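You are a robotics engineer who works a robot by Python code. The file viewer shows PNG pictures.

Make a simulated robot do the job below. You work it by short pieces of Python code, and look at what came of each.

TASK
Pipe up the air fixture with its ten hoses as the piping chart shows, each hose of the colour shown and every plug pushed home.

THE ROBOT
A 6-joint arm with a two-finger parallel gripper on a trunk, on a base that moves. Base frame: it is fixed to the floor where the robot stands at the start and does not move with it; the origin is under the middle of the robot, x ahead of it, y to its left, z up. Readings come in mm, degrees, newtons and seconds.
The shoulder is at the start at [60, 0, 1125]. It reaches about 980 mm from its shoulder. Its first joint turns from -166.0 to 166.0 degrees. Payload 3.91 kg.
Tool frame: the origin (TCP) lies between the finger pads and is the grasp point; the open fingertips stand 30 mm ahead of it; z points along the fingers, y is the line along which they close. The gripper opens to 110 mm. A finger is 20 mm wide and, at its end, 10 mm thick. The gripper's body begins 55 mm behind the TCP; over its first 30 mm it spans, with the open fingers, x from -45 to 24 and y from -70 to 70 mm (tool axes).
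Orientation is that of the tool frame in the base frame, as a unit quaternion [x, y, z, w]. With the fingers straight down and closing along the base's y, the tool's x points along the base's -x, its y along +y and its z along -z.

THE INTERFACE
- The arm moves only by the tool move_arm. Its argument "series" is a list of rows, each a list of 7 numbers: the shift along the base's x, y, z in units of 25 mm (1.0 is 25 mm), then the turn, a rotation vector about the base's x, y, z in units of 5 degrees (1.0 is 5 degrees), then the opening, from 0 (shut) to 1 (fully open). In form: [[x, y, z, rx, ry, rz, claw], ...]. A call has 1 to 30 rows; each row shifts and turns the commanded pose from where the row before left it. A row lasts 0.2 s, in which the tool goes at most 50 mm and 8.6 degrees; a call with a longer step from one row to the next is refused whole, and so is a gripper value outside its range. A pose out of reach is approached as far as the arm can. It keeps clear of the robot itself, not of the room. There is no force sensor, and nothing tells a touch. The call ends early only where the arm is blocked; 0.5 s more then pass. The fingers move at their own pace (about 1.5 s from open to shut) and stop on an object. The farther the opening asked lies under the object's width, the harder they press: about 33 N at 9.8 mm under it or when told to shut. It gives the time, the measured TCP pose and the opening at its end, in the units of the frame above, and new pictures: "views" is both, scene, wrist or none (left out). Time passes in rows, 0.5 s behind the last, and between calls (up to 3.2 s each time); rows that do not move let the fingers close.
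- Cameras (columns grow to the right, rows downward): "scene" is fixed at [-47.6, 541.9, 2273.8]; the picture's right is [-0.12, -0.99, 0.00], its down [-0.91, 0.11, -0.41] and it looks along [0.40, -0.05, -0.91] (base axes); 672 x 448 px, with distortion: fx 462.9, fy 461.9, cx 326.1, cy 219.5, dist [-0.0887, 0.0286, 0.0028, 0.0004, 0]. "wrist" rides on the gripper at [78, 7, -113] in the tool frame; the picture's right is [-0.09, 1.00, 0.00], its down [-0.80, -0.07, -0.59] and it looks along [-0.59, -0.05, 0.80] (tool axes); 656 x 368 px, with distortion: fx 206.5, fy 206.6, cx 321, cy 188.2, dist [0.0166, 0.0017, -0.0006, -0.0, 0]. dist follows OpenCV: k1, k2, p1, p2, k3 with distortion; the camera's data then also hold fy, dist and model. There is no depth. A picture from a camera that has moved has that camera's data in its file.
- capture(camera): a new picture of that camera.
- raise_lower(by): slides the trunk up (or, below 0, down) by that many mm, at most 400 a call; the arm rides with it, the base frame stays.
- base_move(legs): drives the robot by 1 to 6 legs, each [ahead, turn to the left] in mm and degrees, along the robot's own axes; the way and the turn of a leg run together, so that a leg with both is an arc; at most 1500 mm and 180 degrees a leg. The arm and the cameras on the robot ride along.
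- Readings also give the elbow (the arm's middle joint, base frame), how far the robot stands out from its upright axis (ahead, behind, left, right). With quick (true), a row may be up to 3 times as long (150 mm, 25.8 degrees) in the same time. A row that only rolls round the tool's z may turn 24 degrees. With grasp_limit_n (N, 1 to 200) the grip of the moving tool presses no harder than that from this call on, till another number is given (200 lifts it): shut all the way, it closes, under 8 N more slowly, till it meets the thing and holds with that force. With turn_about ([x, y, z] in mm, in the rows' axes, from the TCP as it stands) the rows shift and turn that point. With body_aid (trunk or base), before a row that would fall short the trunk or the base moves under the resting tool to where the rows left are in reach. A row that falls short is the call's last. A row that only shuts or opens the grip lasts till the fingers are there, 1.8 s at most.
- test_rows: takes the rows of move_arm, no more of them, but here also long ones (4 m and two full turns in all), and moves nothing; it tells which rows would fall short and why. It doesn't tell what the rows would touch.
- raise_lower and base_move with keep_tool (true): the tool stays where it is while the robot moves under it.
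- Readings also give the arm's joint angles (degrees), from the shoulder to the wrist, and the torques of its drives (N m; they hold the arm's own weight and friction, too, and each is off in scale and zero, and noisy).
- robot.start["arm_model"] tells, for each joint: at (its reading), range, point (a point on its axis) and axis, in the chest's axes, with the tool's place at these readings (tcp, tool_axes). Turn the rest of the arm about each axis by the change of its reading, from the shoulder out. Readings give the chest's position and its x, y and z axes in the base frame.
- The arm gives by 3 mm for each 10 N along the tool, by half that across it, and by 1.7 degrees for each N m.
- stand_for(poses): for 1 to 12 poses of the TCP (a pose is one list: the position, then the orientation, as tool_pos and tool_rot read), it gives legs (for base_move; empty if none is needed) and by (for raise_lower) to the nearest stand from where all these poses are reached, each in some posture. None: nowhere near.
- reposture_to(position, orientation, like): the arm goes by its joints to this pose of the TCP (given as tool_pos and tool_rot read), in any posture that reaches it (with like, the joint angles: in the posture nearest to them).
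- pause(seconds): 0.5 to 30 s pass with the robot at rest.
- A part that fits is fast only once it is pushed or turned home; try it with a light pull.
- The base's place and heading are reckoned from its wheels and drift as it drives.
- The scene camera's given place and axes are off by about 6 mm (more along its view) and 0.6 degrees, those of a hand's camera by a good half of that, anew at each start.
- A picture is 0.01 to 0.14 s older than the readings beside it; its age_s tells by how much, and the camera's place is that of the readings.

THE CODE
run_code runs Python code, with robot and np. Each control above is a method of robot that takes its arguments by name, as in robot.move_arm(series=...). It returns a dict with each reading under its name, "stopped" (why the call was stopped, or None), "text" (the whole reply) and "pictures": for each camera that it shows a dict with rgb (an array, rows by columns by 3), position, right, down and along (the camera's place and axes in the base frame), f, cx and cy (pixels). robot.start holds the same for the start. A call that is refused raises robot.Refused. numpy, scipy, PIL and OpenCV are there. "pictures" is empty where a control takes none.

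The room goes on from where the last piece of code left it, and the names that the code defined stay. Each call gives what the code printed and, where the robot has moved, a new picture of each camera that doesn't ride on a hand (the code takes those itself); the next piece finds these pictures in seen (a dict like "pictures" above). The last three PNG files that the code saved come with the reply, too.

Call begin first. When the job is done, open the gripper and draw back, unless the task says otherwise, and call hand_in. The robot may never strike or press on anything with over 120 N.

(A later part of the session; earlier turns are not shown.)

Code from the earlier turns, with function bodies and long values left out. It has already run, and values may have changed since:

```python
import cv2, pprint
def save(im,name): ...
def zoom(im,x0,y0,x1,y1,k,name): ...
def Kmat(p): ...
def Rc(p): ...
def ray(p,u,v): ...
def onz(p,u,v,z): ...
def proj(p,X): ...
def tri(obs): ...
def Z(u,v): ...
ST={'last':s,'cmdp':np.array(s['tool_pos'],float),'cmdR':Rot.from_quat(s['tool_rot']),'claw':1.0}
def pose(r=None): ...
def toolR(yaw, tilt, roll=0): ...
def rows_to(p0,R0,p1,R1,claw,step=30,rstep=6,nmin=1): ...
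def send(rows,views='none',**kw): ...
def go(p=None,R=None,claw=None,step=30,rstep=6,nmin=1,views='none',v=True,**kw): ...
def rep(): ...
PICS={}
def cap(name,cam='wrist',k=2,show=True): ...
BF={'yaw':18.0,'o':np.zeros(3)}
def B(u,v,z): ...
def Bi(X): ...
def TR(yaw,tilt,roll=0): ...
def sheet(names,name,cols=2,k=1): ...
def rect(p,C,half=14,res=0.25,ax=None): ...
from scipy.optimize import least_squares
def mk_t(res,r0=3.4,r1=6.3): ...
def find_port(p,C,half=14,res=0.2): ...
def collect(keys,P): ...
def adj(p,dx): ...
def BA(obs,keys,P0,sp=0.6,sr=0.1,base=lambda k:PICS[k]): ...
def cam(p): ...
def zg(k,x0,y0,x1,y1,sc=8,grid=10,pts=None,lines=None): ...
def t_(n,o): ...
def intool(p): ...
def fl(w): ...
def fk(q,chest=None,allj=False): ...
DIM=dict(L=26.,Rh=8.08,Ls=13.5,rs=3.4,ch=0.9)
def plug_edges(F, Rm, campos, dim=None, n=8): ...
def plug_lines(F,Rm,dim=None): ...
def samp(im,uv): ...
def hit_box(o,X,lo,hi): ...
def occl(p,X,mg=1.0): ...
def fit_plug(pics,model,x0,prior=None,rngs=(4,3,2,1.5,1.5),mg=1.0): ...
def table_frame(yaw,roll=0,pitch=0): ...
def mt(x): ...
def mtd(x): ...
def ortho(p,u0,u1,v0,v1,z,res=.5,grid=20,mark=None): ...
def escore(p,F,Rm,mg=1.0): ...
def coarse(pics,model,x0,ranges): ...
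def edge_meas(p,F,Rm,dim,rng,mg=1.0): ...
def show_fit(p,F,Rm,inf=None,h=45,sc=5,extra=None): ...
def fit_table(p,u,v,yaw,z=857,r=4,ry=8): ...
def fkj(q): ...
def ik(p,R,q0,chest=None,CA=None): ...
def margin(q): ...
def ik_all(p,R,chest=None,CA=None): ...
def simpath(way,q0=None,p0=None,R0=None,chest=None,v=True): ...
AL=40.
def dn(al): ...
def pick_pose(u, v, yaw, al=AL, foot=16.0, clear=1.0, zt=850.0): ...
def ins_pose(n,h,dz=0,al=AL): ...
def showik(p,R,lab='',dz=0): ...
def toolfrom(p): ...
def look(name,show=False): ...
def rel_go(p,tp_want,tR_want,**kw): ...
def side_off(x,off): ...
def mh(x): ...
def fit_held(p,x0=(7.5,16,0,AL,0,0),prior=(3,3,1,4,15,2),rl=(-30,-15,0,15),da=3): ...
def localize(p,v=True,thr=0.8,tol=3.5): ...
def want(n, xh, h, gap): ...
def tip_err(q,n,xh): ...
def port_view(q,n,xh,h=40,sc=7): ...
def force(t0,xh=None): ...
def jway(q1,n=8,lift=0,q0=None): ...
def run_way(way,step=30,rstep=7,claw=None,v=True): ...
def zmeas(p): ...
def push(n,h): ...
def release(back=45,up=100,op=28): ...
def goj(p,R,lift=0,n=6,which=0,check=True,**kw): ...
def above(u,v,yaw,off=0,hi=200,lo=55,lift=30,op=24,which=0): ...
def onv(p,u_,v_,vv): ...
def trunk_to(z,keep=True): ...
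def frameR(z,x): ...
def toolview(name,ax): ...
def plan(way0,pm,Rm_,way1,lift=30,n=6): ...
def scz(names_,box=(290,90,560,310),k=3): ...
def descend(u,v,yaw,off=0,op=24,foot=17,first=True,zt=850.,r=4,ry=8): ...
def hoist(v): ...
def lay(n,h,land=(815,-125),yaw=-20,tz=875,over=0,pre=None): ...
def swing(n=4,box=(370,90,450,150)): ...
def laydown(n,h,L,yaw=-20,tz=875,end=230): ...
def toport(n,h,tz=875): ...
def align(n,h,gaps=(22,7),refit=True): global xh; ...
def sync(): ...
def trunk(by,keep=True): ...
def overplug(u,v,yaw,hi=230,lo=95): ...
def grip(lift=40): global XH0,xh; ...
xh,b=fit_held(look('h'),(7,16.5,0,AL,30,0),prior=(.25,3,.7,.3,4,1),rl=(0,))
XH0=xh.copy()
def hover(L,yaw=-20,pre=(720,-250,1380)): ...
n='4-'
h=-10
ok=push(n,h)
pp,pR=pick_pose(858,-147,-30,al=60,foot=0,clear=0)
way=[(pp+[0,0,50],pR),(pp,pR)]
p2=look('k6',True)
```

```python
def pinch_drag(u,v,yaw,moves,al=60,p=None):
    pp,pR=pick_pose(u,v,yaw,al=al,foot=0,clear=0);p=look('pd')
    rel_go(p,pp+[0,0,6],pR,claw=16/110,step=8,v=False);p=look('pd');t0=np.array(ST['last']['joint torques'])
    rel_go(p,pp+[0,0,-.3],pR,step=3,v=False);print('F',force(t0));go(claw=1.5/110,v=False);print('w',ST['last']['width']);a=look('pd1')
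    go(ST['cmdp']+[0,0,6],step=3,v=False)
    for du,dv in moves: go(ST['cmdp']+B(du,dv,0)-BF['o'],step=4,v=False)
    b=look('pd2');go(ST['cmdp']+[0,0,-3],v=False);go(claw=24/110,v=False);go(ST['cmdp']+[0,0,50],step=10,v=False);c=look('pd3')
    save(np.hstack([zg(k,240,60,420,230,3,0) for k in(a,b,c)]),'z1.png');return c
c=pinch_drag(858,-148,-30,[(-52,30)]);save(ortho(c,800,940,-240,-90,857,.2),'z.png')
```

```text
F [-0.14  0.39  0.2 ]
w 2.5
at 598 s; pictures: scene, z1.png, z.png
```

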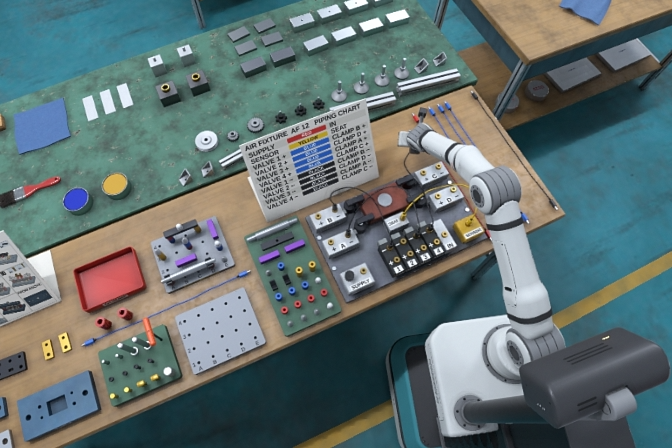

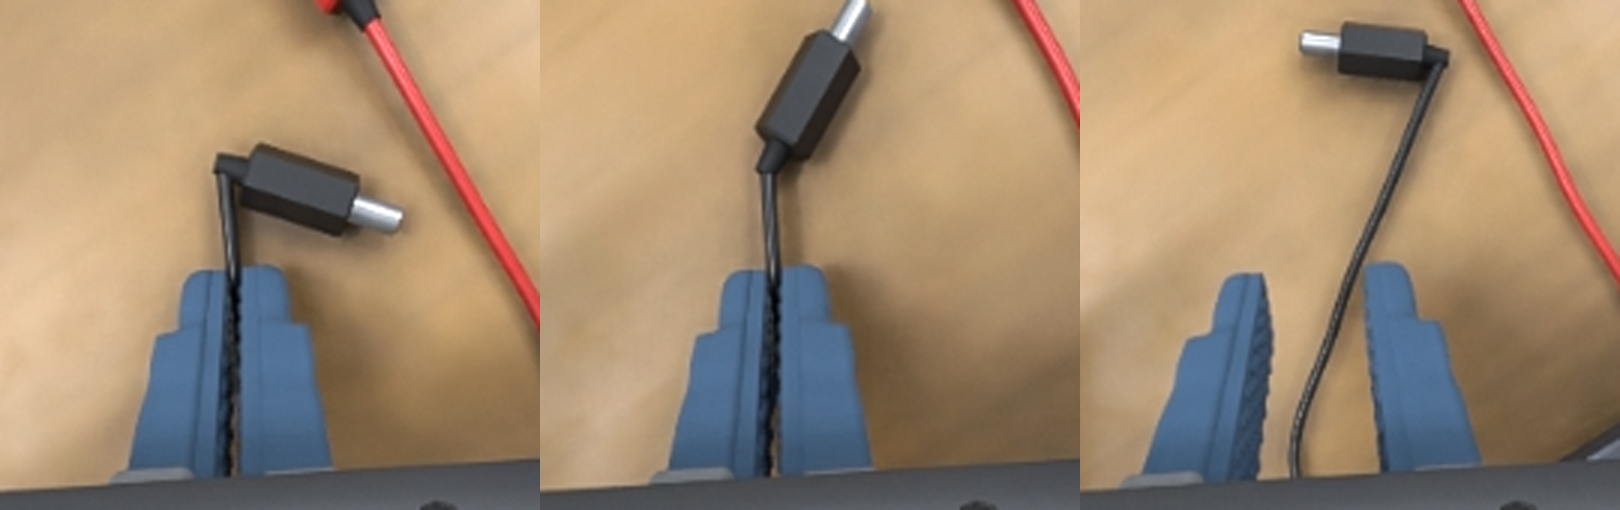

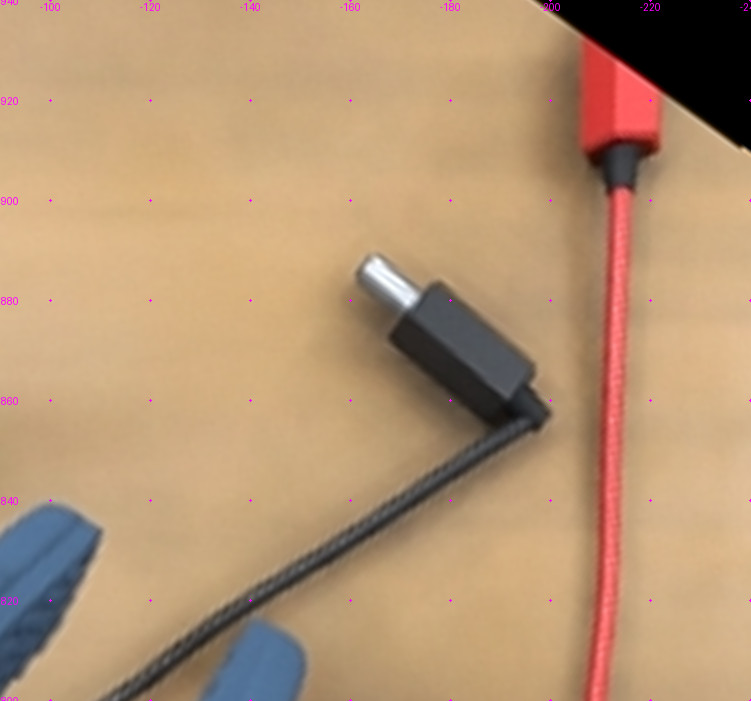

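```python
go(ST['cmdp']+[0,0,90],step=15,v=False)
pp,pR=pick_pose(877.5,-173,49);showik(pp,pR);print(ST['last']['joint angles'])
q1=ik_all(pp+[0,0,160],pR)[0];way=jway(q1,10,lift=60)[:-1]+[(pp+[0,0,160],pR),(pp+[0,0,55],pR)]
print([Bi(a).round().astype(int).tolist() for a,b in way]);print(simpath(way))
```

```text
[([6, 85, 28, 56, 62, 82], 26), ([6, 85, 28, -124, -62, -98], 26)]
[-13.7, 47.2, 0.0, 74.4, -23.8, 33.3, -136.9]
[[802, -129, 1039], [806, -140, 1047], [811, -149, 1053], [817, -156, 1056], [823, -162, 1057], [830, -168, 1056], [838, -173, 1054], [845, -180, 1050], [852, -188, 1045], [857, -197, 1038], [857, -197, 933]]
  q [ -12   48    0   69  -15   39 -115] margin 38 err 0.0 jump 3 min|q6| 34
  q [-10  49   0  65  -8  44 -92] margin 60 err 0.0 jump 3 min|q6| 40
  q [ -8  51   0  60  -1  49 -69] margin 58 err 0.0 jump 3 min|q6| 45
  q [ -6  53   0  55   6  53 -45] margin 53 err 0.0 jump 3 min|q6| 50
  q [ -4  56   0  51  13  57 -21] margin 49 err 0.0 jump 3 min|q6| 54
  q [-2 58  0 47 20 60  2] margin 45 err 0.0 jump 3 min|q6| 57
  q [ 0 61  0 43 28 62 25] margin 41 err 0.0 jump 3 min|q6| 60
  q [ 2 64  0 40 36 64 48] margin 38 err 0.0 jump 3 min|q6| 63
  q [ 4 67  0 37 44 66 69] margin 35 err 0.0 jump 4 min|q6| 65
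  q [ 6 70  0 34 52 67 90] margin 32 err 0.0 jump 4 min|q6| 66
  q [ 6 78  0 33 55 63 84] margin 31 err 0.0 jump 2 min|q6| 63
(np.True_, array([ 5.52, 78.21,  0.  , 33.37, 54.98, 62.9 , 83.65]))
at 600 s; pictures: scene
```

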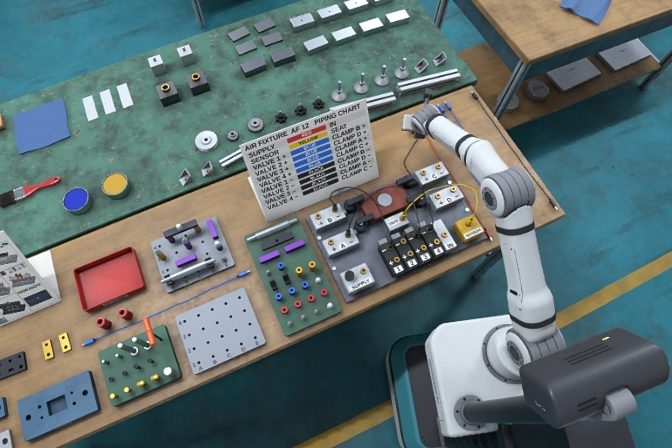

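```python
run_way(way,step=15,rstep=7);look('k7',True)
x,f=descend(877.5,-173,49)
```

```text
t 612.0 p [877.4  74.1 935.4] err [1.25 2.93 2.38] rerr [-0.02 -0.38  0.27] w 23.5 q [5.4, 77.9, 0.0, 33.8, 55.3, 62.7, 83.0] chest [-0.1, -0.1, 1121.1]
fit [ 876.77 -172.89  857.     48.7 ] 77 66
fit [ 877.86 -172.84  857.     48.52] 70 62
fit [ 878.26 -173.63  857.     48.96] 73 64
left to go [ 1.21  0.43 -3.6 ]
touch F [-0.31  0.46  4.39] over bench -0.5
at 615 s; pictures: scene, k7.png, z.png
```

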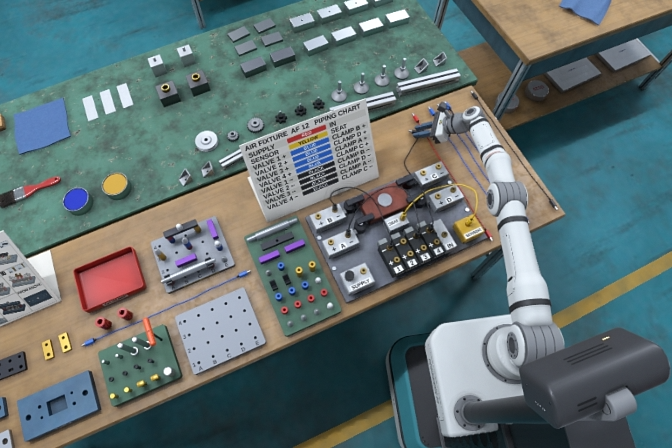

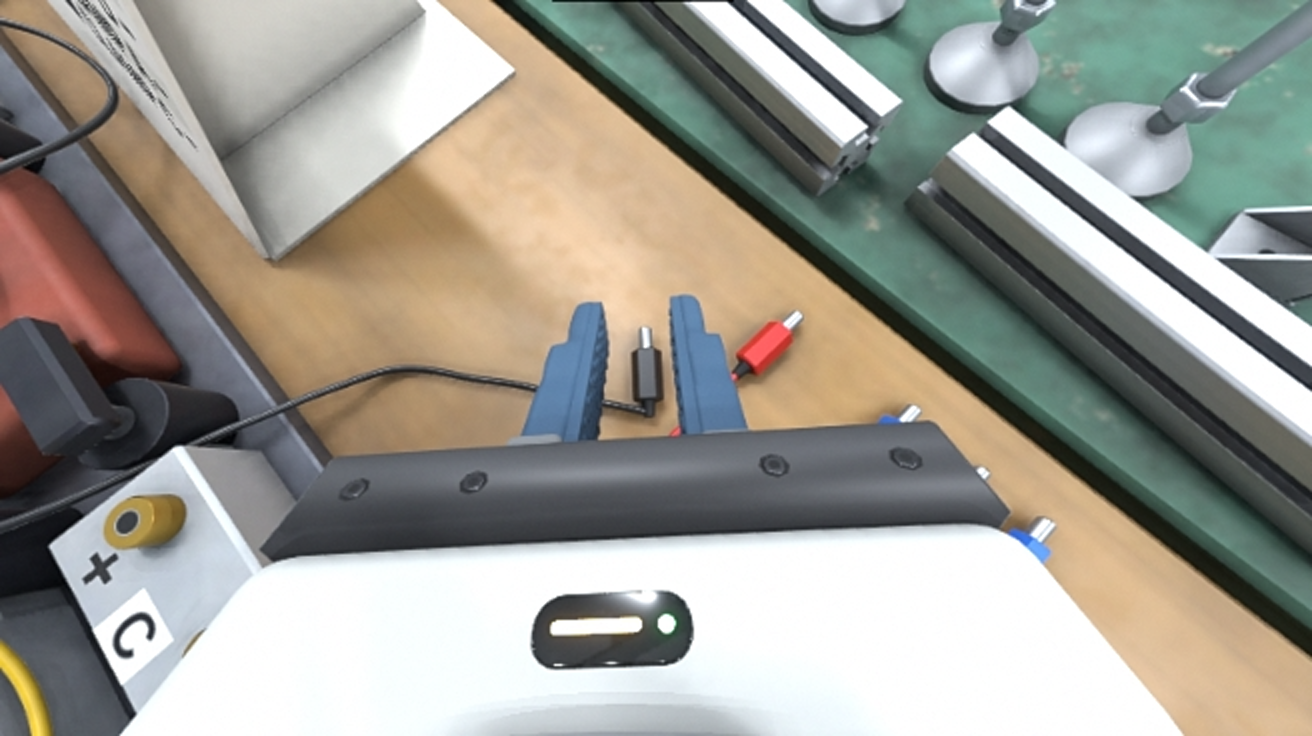

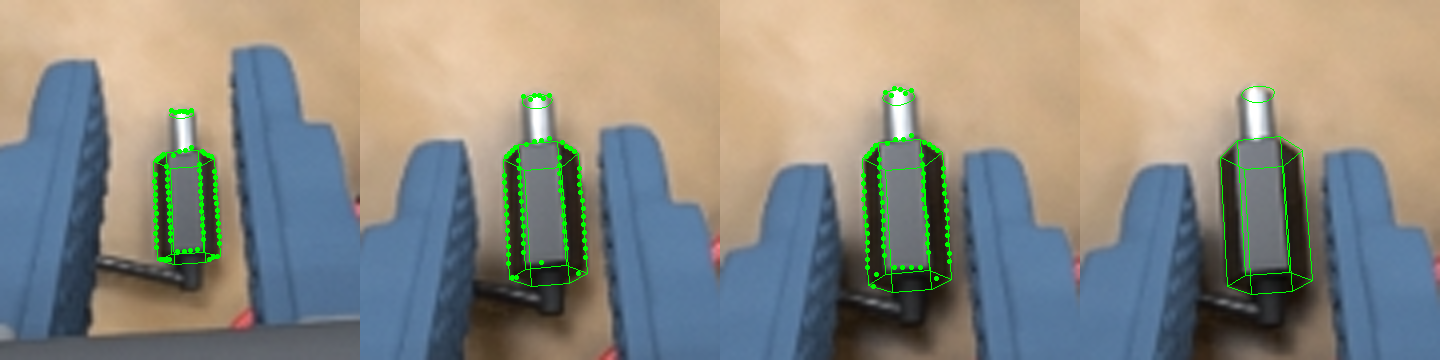

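```python
grip()
n='C-';h=-105
pw,Rw=want(n,xh,h,55);showik(pw,Rw)
way=plan([(B(830,-210,1030),ST['cmdR'])],B(730,-170,1070),Rw,[(pw+[0,0,40],Rw),(pw,Rw)],lift=50)
run_way(way[:7],step=15,rstep=6);cap('sc1','scene',show=False);run_way(way[7:],step=12);look('k5',True);cap('sc2','scene',show=False);scz(['sc1','sc2'])
```

```text
width 14.7
held [ 7.03 16.36 -0.05 40.   29.93 -0.2 ] 47 41 sd [0.25 0.16 0.14 0.29 1.36 0.57] tip [14.11 -0.   47.91]
 [([-18, 52, 71, -40, 74, 122], 40), ([-18, 52, 71, 140, -74, -58], 24)]
[[830, -210, 1030], [804, -178, 1035], [777, -162, 1038], [754, -158, 1042], [737, -161, 1049], [729, -168, 1058], [730, -170, 1070], [693, -142, 1054], [693, -142, 1014]]
ok True [-18.  52.   0.  71. -40.  74. 122.]
t 623.1 p [ 747.6   59.2 1070.9] err [0.36 0.64 0.9 ] rerr [-0.13  0.25  0.04] w 14.7 q [-15.8, 54.8, 0.0, 55.7, -39.1, 82.7, 112.8] chest [-0.1, -1.3, 1121.5]
t 625.4 p [ 703.1   76.4 1014.5] err [-0.61  2.25  0.85] rerr [-0.13  0.25  0.04] w 14.7 q [-18.1, 52.0, 0.0, 70.4, -39.9, 74.7, 122.2] chest [-0.3, -1.1, 1121.5]
at 625 s; pictures: scene, z2.png, k5.png, z.png
```

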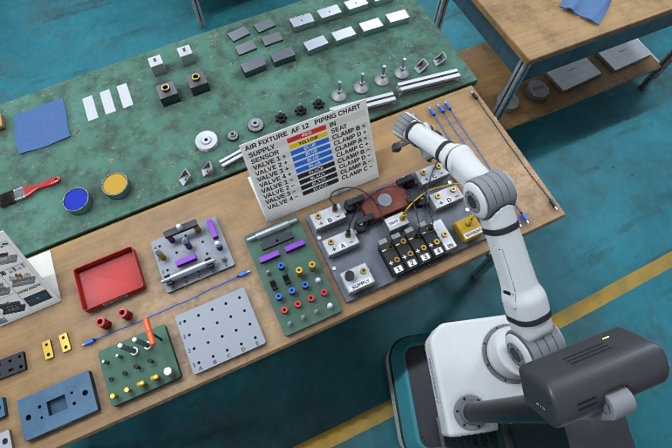

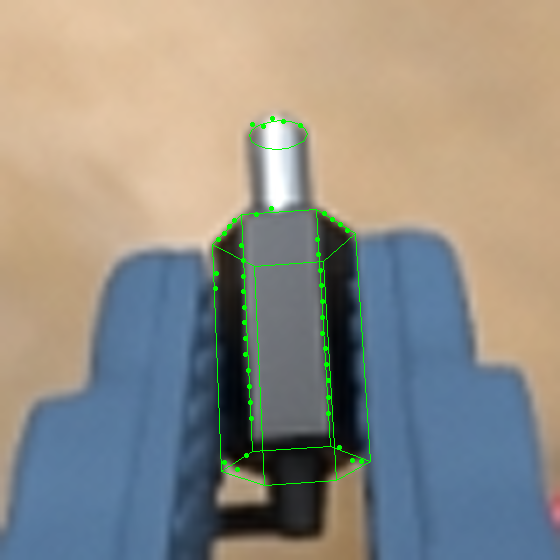

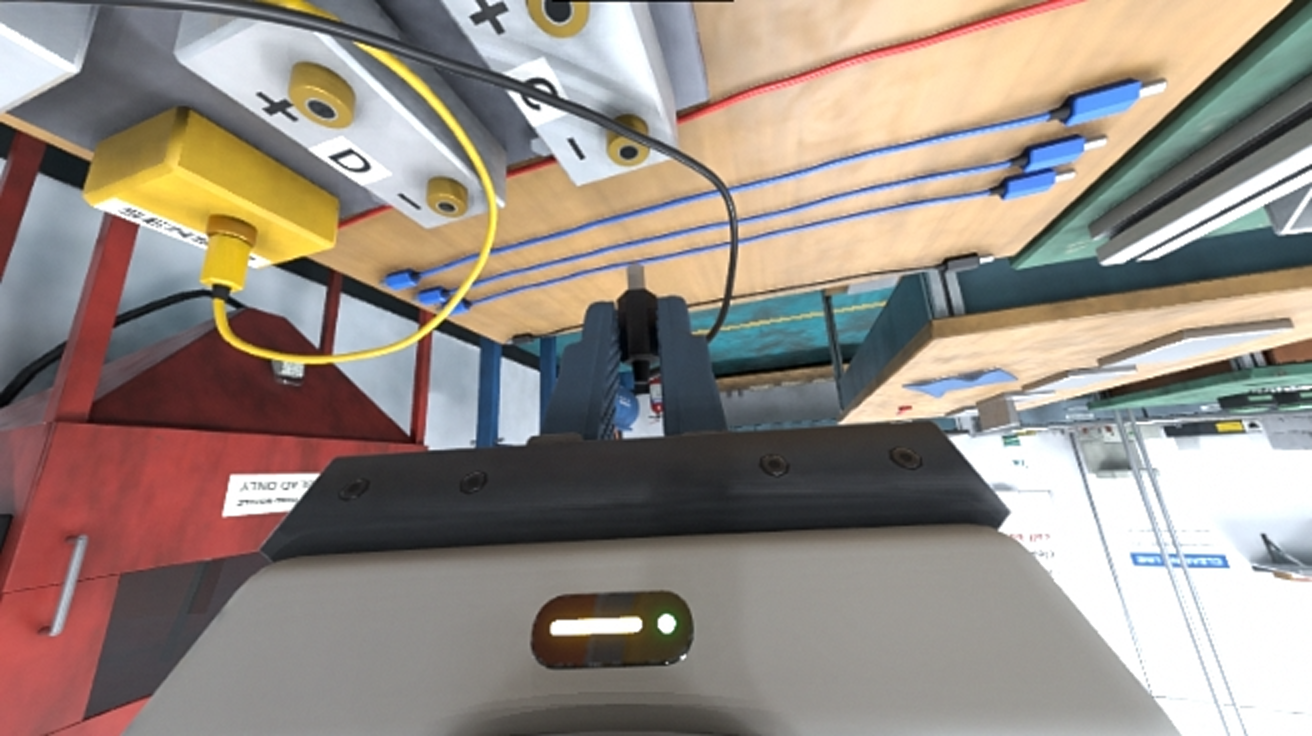

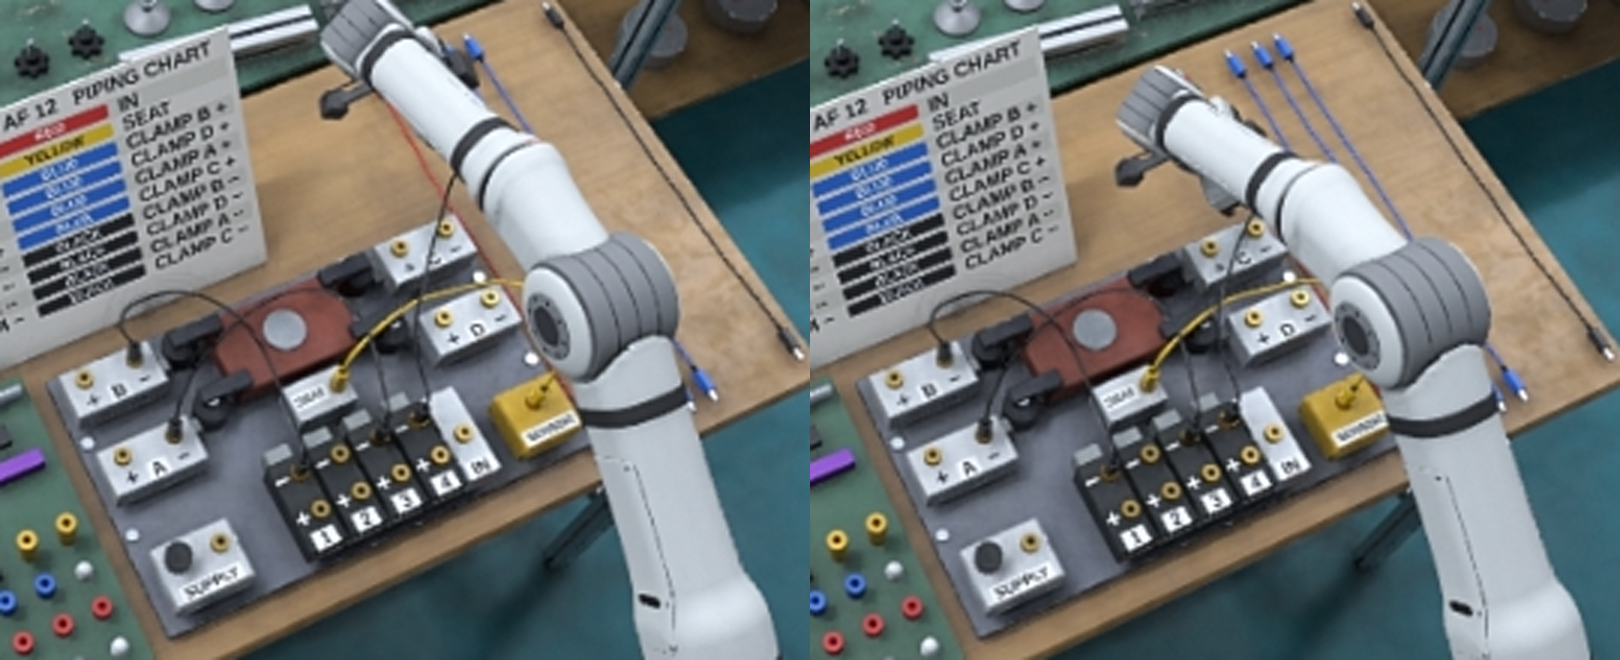

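```python
e=align(n,h);save(cv2.resize(PICS['al']['rgb'],None,fx=2,fy=2,interpolation=cv2.INTER_CUBIC),'z.png')
```

```text
width 14.7
held [ 6.95 16.95 -0.1  39.86 26.92  1.55] 50 40 sd [0.26 0.16 0.2  0.51 1.75 0.55] tip [14.4  -0.47 48.43]
tip change [ 0.29 -0.47  0.52]
gap 22 tip [ 0.32 -0.13 21.78] ['C+', 'C-', 'D-']
gap 7 tip [ 0.27 -0.17  6.79] ['C+', 'C-', 'D+', 'D-']
at 628 s; pictures: scene, z1.png, z.png
```

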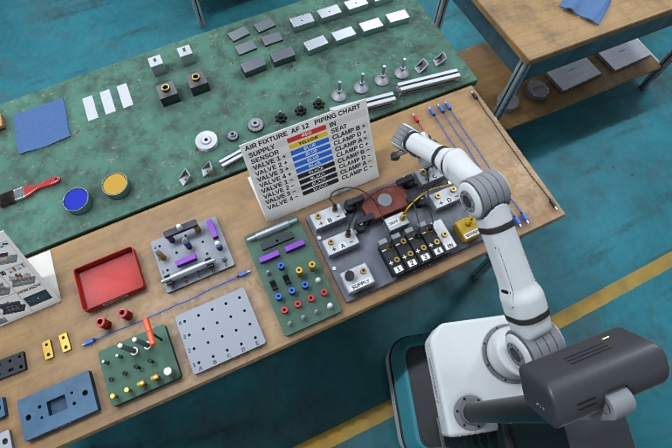

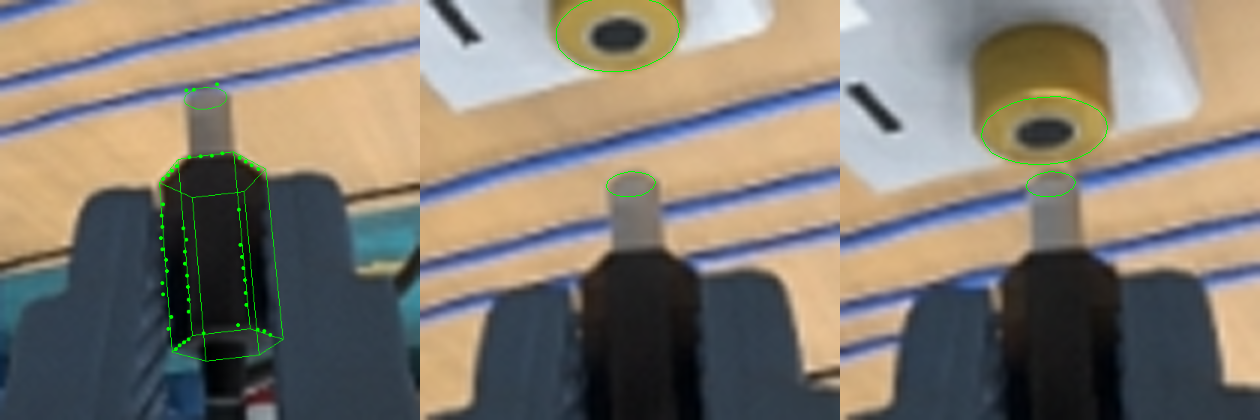

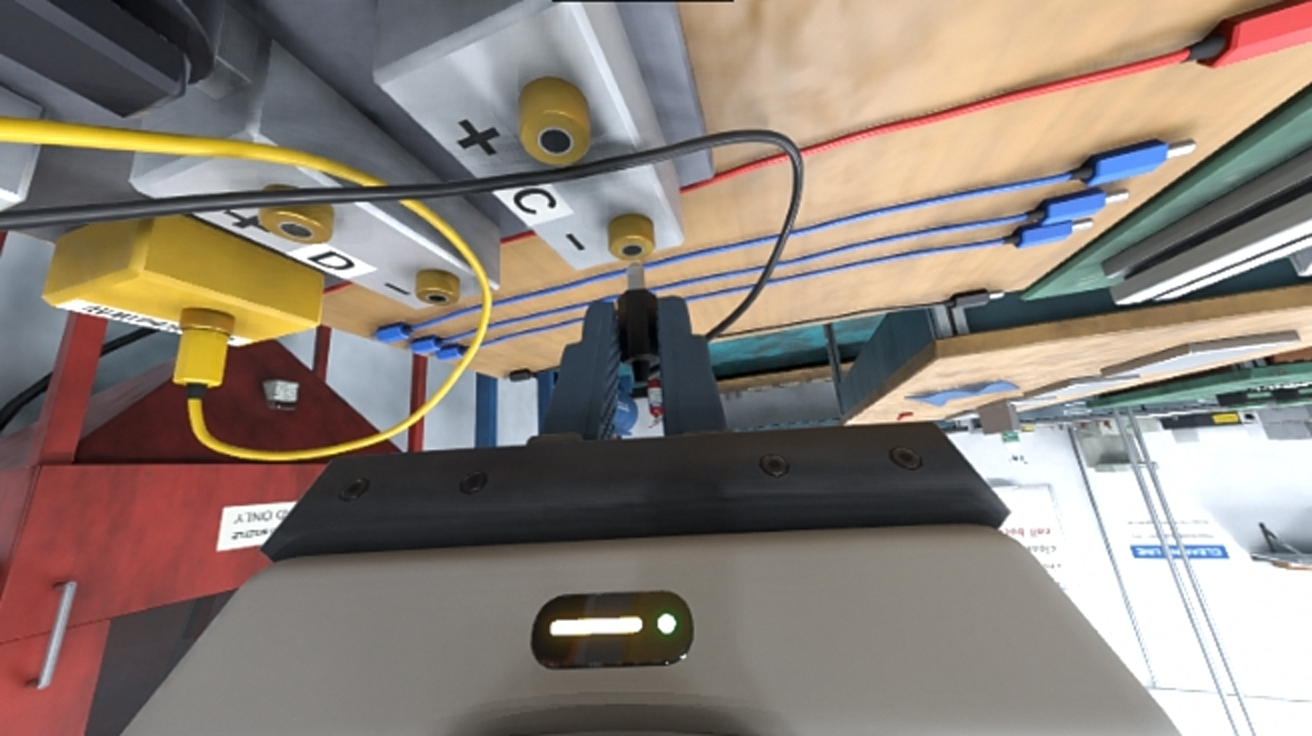

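```python
ok=push(n,h)
if ok:
    release(up=130)
    above(402.5,-480,181,off=-3,hi=230,lift=40)
    x,f=descend(402.5,-480,181,off=-1)
```

```text
cmd -4.5 tip [-0.25 -0.06 -2.88] F [-0.54  0.43  1.37] w 14.7 2
cmd -20.0 tip [ -0.47  -0.61 -13.66] F [ 0.92  0.41 10.36] w 14.7 2
cmd -11.2 tip [ -0.39  -0.47 -13.58] F [-0.27  0.85 -6.51] w 14.7 2
cmd -17.7 tip [ -0.28  -0.43 -13.55] F [-0.98  0.19  4.87] w 14.7 2
LATCHED
[[671.0, -190.0, 1130.0], [637.0, -261.0, 1142.0], [595.0, -326.0, 1146.0], [546.0, -384.0, 1142.0], [492.0, -434.0, 1129.0], [434.0, -476.0, 1108.0]]
t 645.5 p [ 560.5 -319.   933.6] err [2.66 3.97 0.58] rerr [ 0.18 -0.11  0.  ] w 23.5 q [22.6, 65.5, 0.0, 60.4, -30.4, 95.1, -32.5] chest [-0.3, 0.7, 1122.5]
fit [ 403.01 -479.87  857.    179.91] 75 64
fit [ 402.91 -479.31  857.    179.54] 70 63
fit [ 402.67 -479.48  857.    180.44] 58 51
left to go [-1.14 -0.32 -1.72]
touch F [0.52 0.23 3.36] over bench 0.5
at 649 s; pictures: scene, z2.png, r1.png, z.png
```

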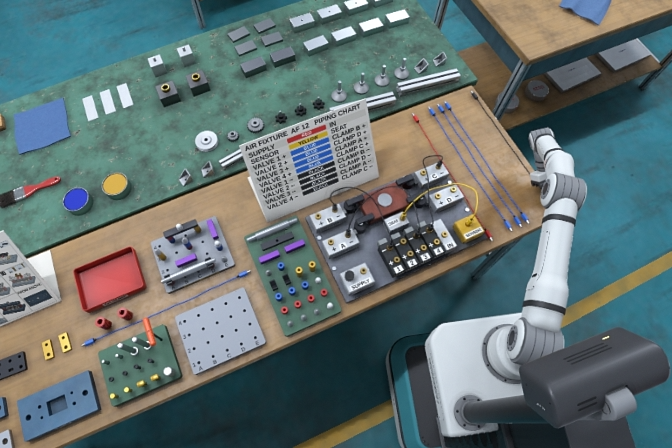

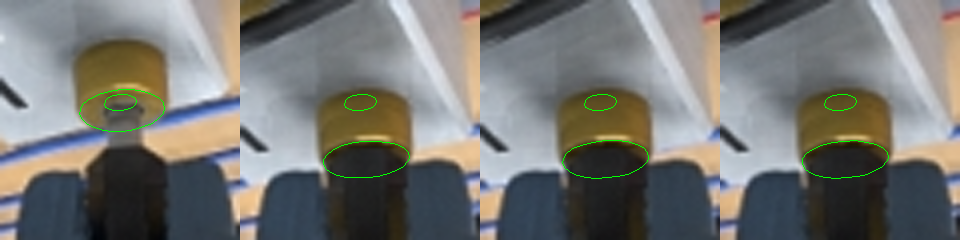

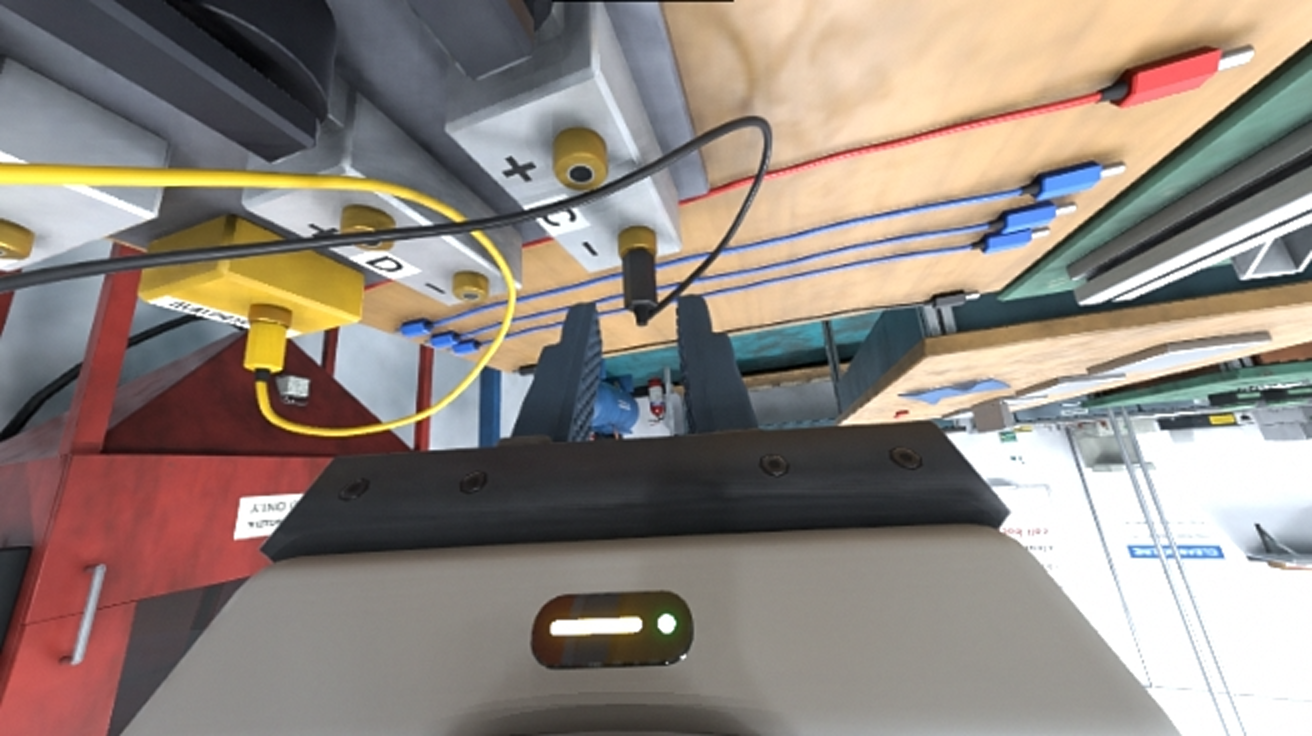

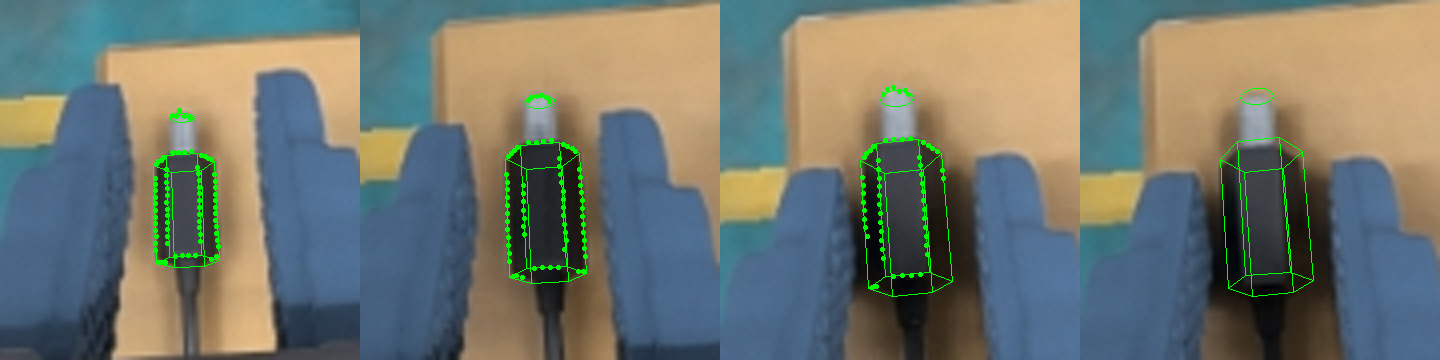

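```python
grip();sync()
way=[(B(460,-470,1020),TR(0,-50)),(B(550,-450,1180),TR(0,-10)),(B(600,-440,1280),TR(0,25)),(B(600,-435,1375),TR(0,30))]
print(simpath(way));run_way(way[:2],step=15,rstep=4,v=False);run_way(way[2:],step=10,rstep=4)
n='2-';h=-10
hover((835,-115),yaw=-22)
```

```text
width 14.5
held [ 7.06 16.66  0.21 40.13 29.01 -1.16] 51 46 sd [0.26 0.16 0.15 0.37 1.37 0.65] tip [14.34  0.49 48.1 ]
  q [ 21  62   0  54 -30 105 -36] margin 10 err 0.0 jump 2 min|q6| 97
  q [ 22  45   0  50  -6  93 -39] margin 11 err 0.0 jump 2 min|q6| 93
  q [ 25  33   0  58  18  71 -46] margin 25 err 0.0 jump 3 min|q6| 71
  q [ 26  34   0  43  20  81 -43] margin 34 err 0.0 jump 5 min|q6| 73
(np.True_, array([ 25.9 ,  33.92,   0.  ,  43.21,  20.41,  80.73, -42.83]))
t 660.6 p [ 704.  -232.4 1374.2] err [ 0.6   0.94 -0.8 ] rerr [ 0.06  0.22 -0.17] w 14.5 q [25.8, 33.9, 0.0, 43.2, 20.2, 80.9, -42.6] chest [-0.3, 0.7, 1122.5]
t 662.1 p [ 704.3 -232.4 1374.3] err [0. 0. 0.] rerr [0. 0. 0.] w 14.5 q [25.8, 31.0, 0.0, 57.4, 21.2, 70.4, -46.6] chest [-0.5, 0.4, 1179.0]
t 671.5 p [ 829.4  141.3 1354.6] err [-1.31 -1.42 -0.4 ] rerr [ 0.04 -0.16  0.27] w 14.5 q [-12.6, 50.9, 0.0, 24.5, -8.6, 75.5, 16.7] chest [-0.8, 0.2, 1179.0]
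at 695 s; pictures: scene, z2.png, z1.png
```

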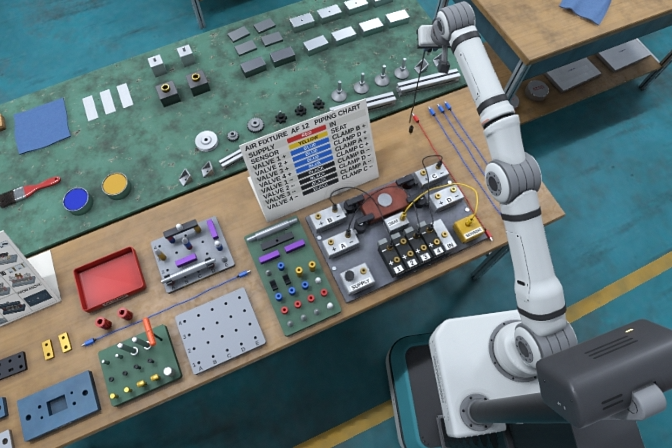

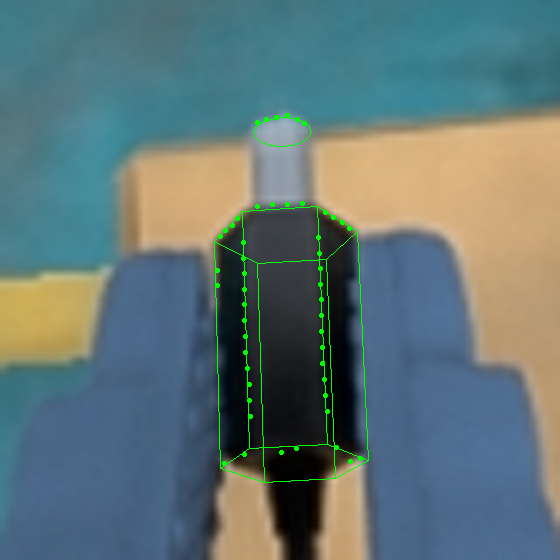

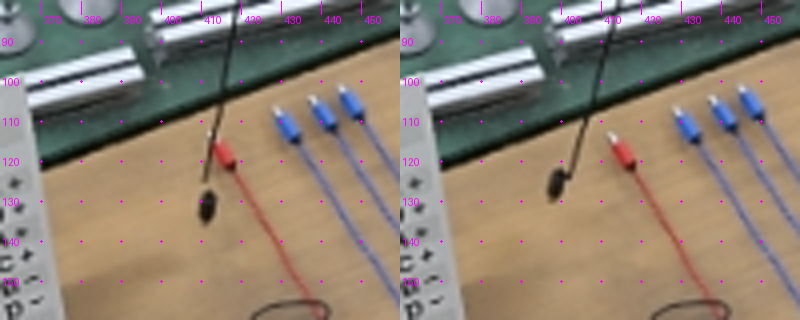

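```python
robot.pause(seconds=20);a=swing(4,(370,90,450,150));robot.pause(seconds=20);b=swing(4,(370,90,450,150));save(np.vstack([a,b]),'z.png')
```

```text
at 742 s; pictures: scene, z.png
```

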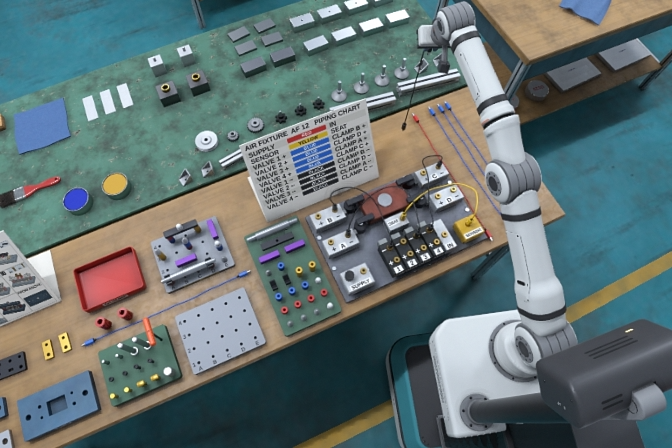

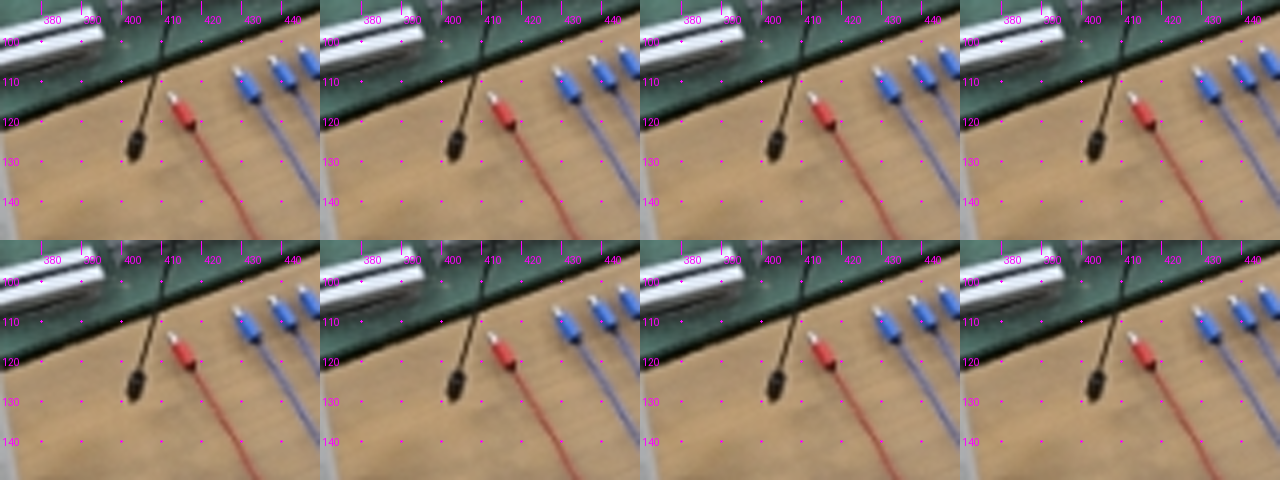

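```python
laydown(n,h,(835,-115),yaw=-22,end=235);toport(n,h,870);e=align(n,h)
```

```text
t 759.0 p [ 599.   192.6 1186.7] err [0. 0. 0.] rerr [0. 0. 0.] w 14.5 q [-26.2, 8.5, 0.0, 74.4, -20.5, 64.3, 34.0] chest [-0.7, -0.8, 873.7]
t 764.8 p [ 428.8  226.4 1012.6] err [ 0.88  1.07 -1.23] rerr [-0.1   0.32  0.23] w 14.5 q [-41.4, -11.2, 0.0, 123.0, -35.0, 39.1, 55.3] chest [-0.7, -0.8, 873.7]
width 14.5
held [ 6.99 16.89  0.01 40.31 32.56 -3.2 ] 42 36 sd [0.24 0.15 0.23 0.47 2.63 0.68] tip [14.46  0.77 48.28]
tip change [0.11 0.29 0.18]
gap 22 tip [ 0.47 -0.14 21.37] ['IN', '1+', '2+', '2-', '3+', '4+', 'A+', 'B+', 'D-']
gap 7 tip [0.52 1.57 7.64] ['IN', '1+', '2+', '2-', '3+', '4+', 'A+']
again tip [0.13 0.65 5.53] ['IN', '1+', '2+', '2-', '3+', '4+', 'A+']
again tip [-0.33 -0.25  5.39] ['IN', '1+', '2+', '2-', '3+', '4+', 'A+']
at 768 s; pictures: scene, l1.png, l2.png, z1.png
```

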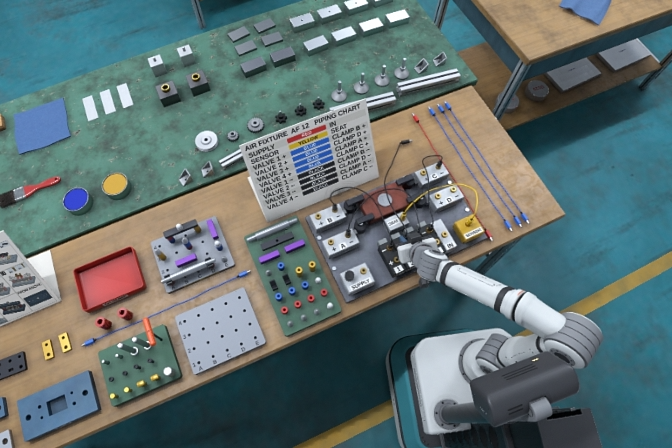

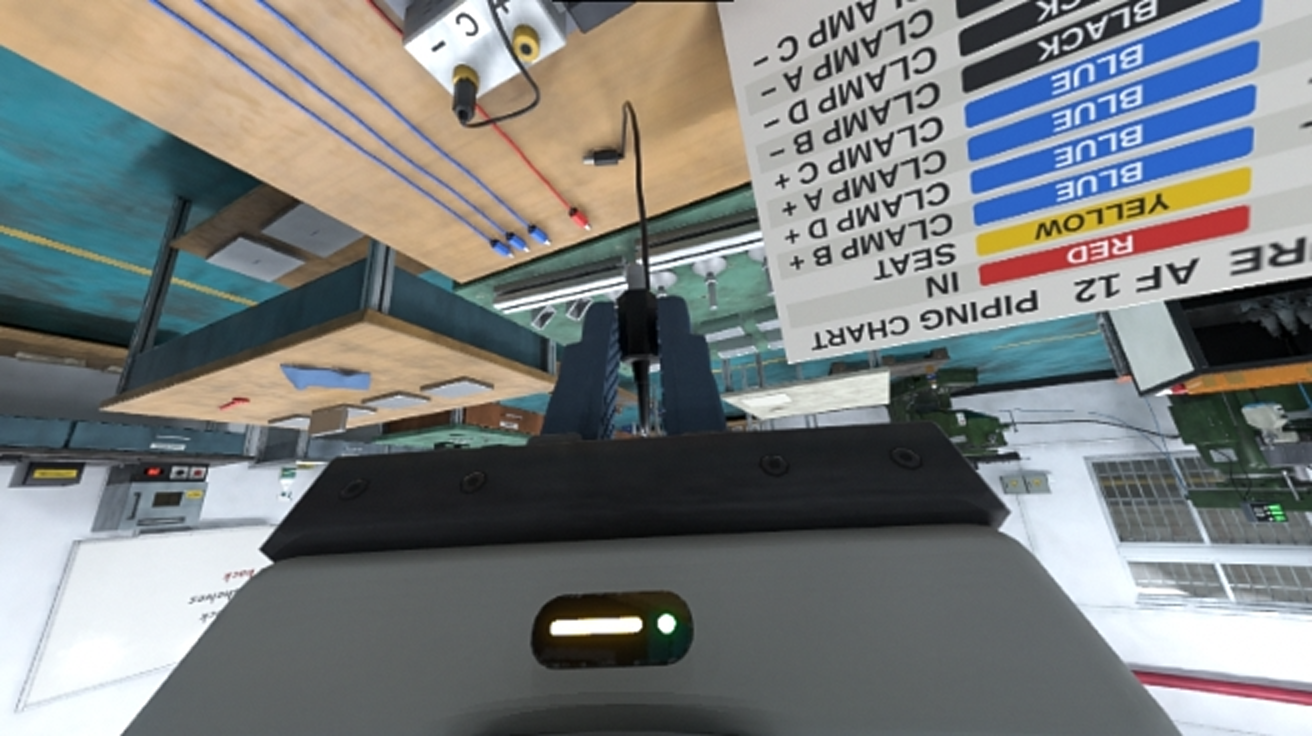

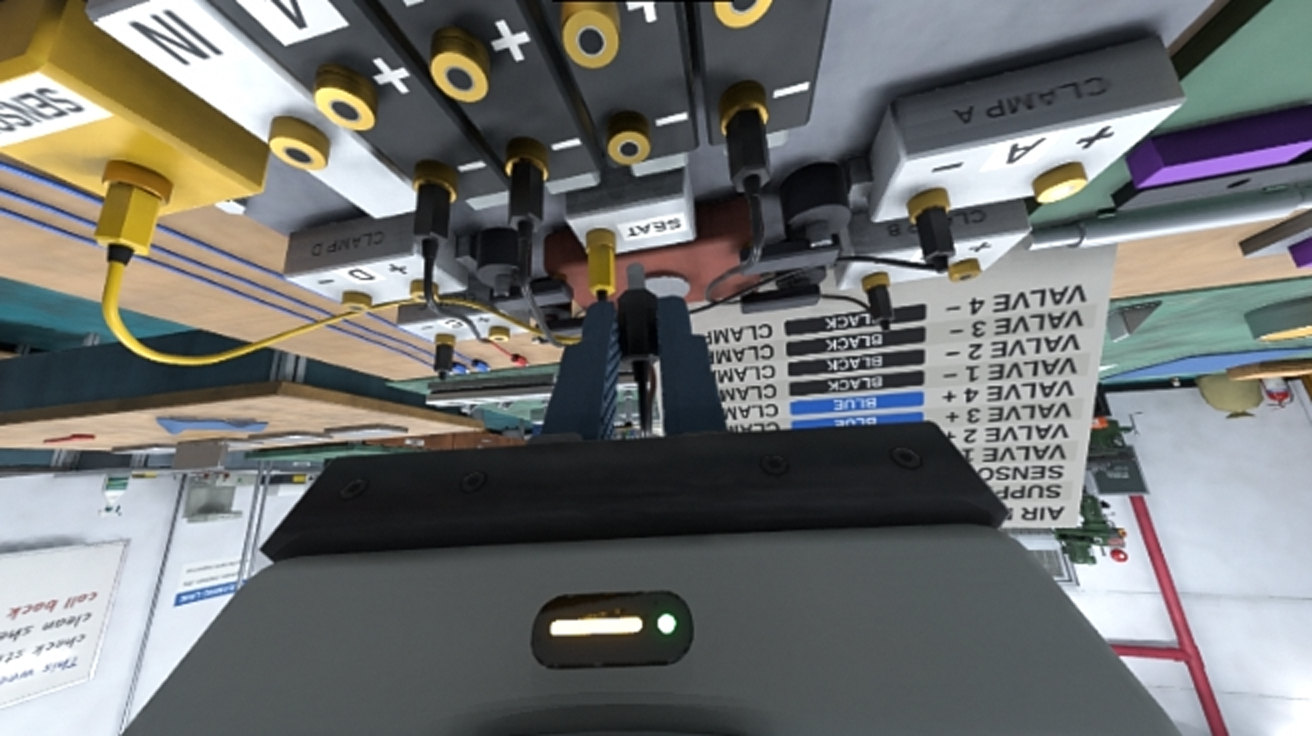

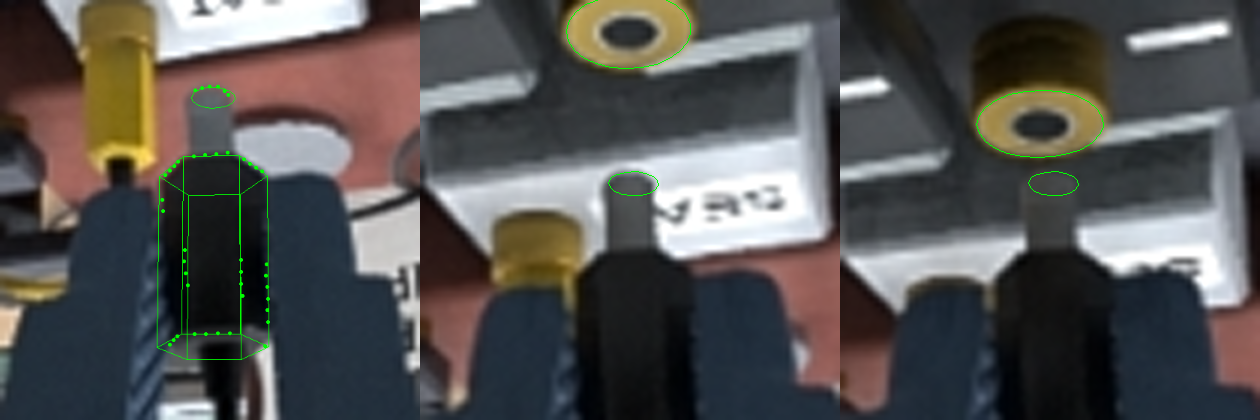

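```python
def align(n,h,gaps=(22,7),refit=True):
    global xh
    ims=[];p=look('al');print('width',ST['last']['width'])
    def rf(p):
        global xh
        x0=XH0.copy();x0[0]=ST['n0'];x0[2]=0;x0[5]=0;x0[3]=AL;T=intool(p)
        x=coarse([T],mh,x0,[[0],[-1,0,1],[0],[0],[0],[0]])
        xh,inf=fit_plug([T],mh,x,prior=(.2,1.5,.4,.3,1.5,.25),rngs=(1.5,1.5,1.2),mg=0.2);F,Rm,_=mh(xh);print('held',xh,inf['n'],inf['inl'],'tip',F+Rm[:,2]*DIM['Ls'])
        ims.append(show_fit(T,F,Rm,inf,35,6))
        ch=(F+Rm[:,2]*DIM['Ls'])-(mh(XH0)[0]+mh(XH0)[1][:,2]*DIM['Ls']);print('tip change',ch)
        if np.linalg.norm(ch)>2.2: save(np.hstack(ims),'z1.png');raise RuntimeError('plug moved in grip?')
    if refit: rf(p)
    q=localize(p,False)
    for g in gaps:
        rel_go(q,*want(n,xh,h,g),step=8,v=False);q=localize(look('al'),False);e=tip_err(q,n,xh);print('gap',g,'tip',e,q['nloc']);ims.append(port_view(q,n,xh,35,6))
    for it in range(2):
        if np.hypot(*e[:2])<.6: break
        rel_go(q,*want(n,xh,h,gaps[-1]-1-it),step=8,v=False);q=localize(look('al'),False);e=tip_err(q,n,xh);print('again tip',e,q['nloc'])
    save(np.hstack(ims),'z1.png');ST['q']=q;return e
e=align(n,h,gaps=(7,))
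ok=push(n,h)
if ok:
    release();print(Bi(onz(cap('sc1','scene',show=False),405,141,857)))
    trunk_to(1125,False)
    pp,pR=pick_pose(815,-150,-25,al=60,foot=0,clear=0);goj(pp+[0,0,220],pR,claw=60/110,v=False);go(pp+[0,0,60],pR,step=15)
    p2=look('k6');save(ortho(p2,780,920,-220,-70,857,.2),'z.png')
```

```text
width 14.5
held [ 2.4  19.23 -0.3  39.98 28.88 -0.03] 42 38 tip [12.4  -0.29 53.08]
tip change [-1.95 -0.78  4.99]
Traceback (most recent call last):
  File "code70", line 21, in <module>
    e=align(n,h,gaps=(7,))
  File "code70", line 13, in align
    if refit: rf(p)
              ~~^^^
  File "code70", line 12, in rf
    if np.linalg.norm(ch)>2.2: save(np.hstack(ims),'z1.png');raise RuntimeError('plug moved in grip?')
                                                             ^^^^^^^^^^^^^^^^^^^^^^^^^^^^^^^^^^^^^^^^^
RuntimeError: plug moved in grip?
at 768 s; pictures: z1.png
```

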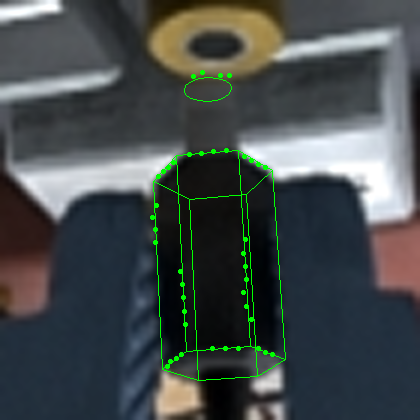

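```python
def fit_plug(pics,model,x0,prior=None,rngs=(4,3,2,1.5,1.5),mg=1.0):
    x=np.array(x0,float)
    for rng in rngs:
        F,Rm,dim=model(x);M=[edge_meas(p,F,Rm,None,rng,mg) for p in pics];c=max(1,rng/1.5)
        def raw(x):
            F,Rm,dim=model(x)
            return np.concatenate([((proj(p,F+P[ok]@Rm.T)-q[ok])*nr[ok]).sum(1)*W[ok]/.3 for p,(ok,P,q,nr,W) in zip(pics,M) if ok.sum()])
        def f(x):
            r=raw(x);r=np.sign(r)*c*np.sqrt(np.log1p((r/c)**2))
            return np.r_[r,(x-np.array(x0,float))/np.array(prior,float)]
        so=least_squares(f,x);x=so.x
    res=raw(x)
    try: sd=np.sqrt(np.diag(np.linalg.inv(so.jac.T@so.jac)))
    except Exception: sd=x*np.nan
    return x,dict(n=len(res),inl=int((np.abs(res)<1.5).sum()),sd=sd,M=M)
xh=XH0.copy();xh[2]=0;xh[5]=0
go(ST['cmdp']+[0,0,14],step=5,v=False)
e=align(n,h,gaps=(12,7))
```

```text
width 14.5
held [ 6.98 16.77 -0.04 39.96 29.19 -0.08] 43 39 tip [14.32 -0.02 48.26]
tip change [-0.02 -0.51  0.16]
gap 12 tip [-0.02 -0.44 11.32] ['IN', '1+', '2+', '2-', '3+', '4+', 'A+']
gap 7 tip [ 0.02 -0.26  6.93] ['IN', '2+', '2-', '3+', '4+', 'A+']
at 771 s; pictures: scene, z1.png
```

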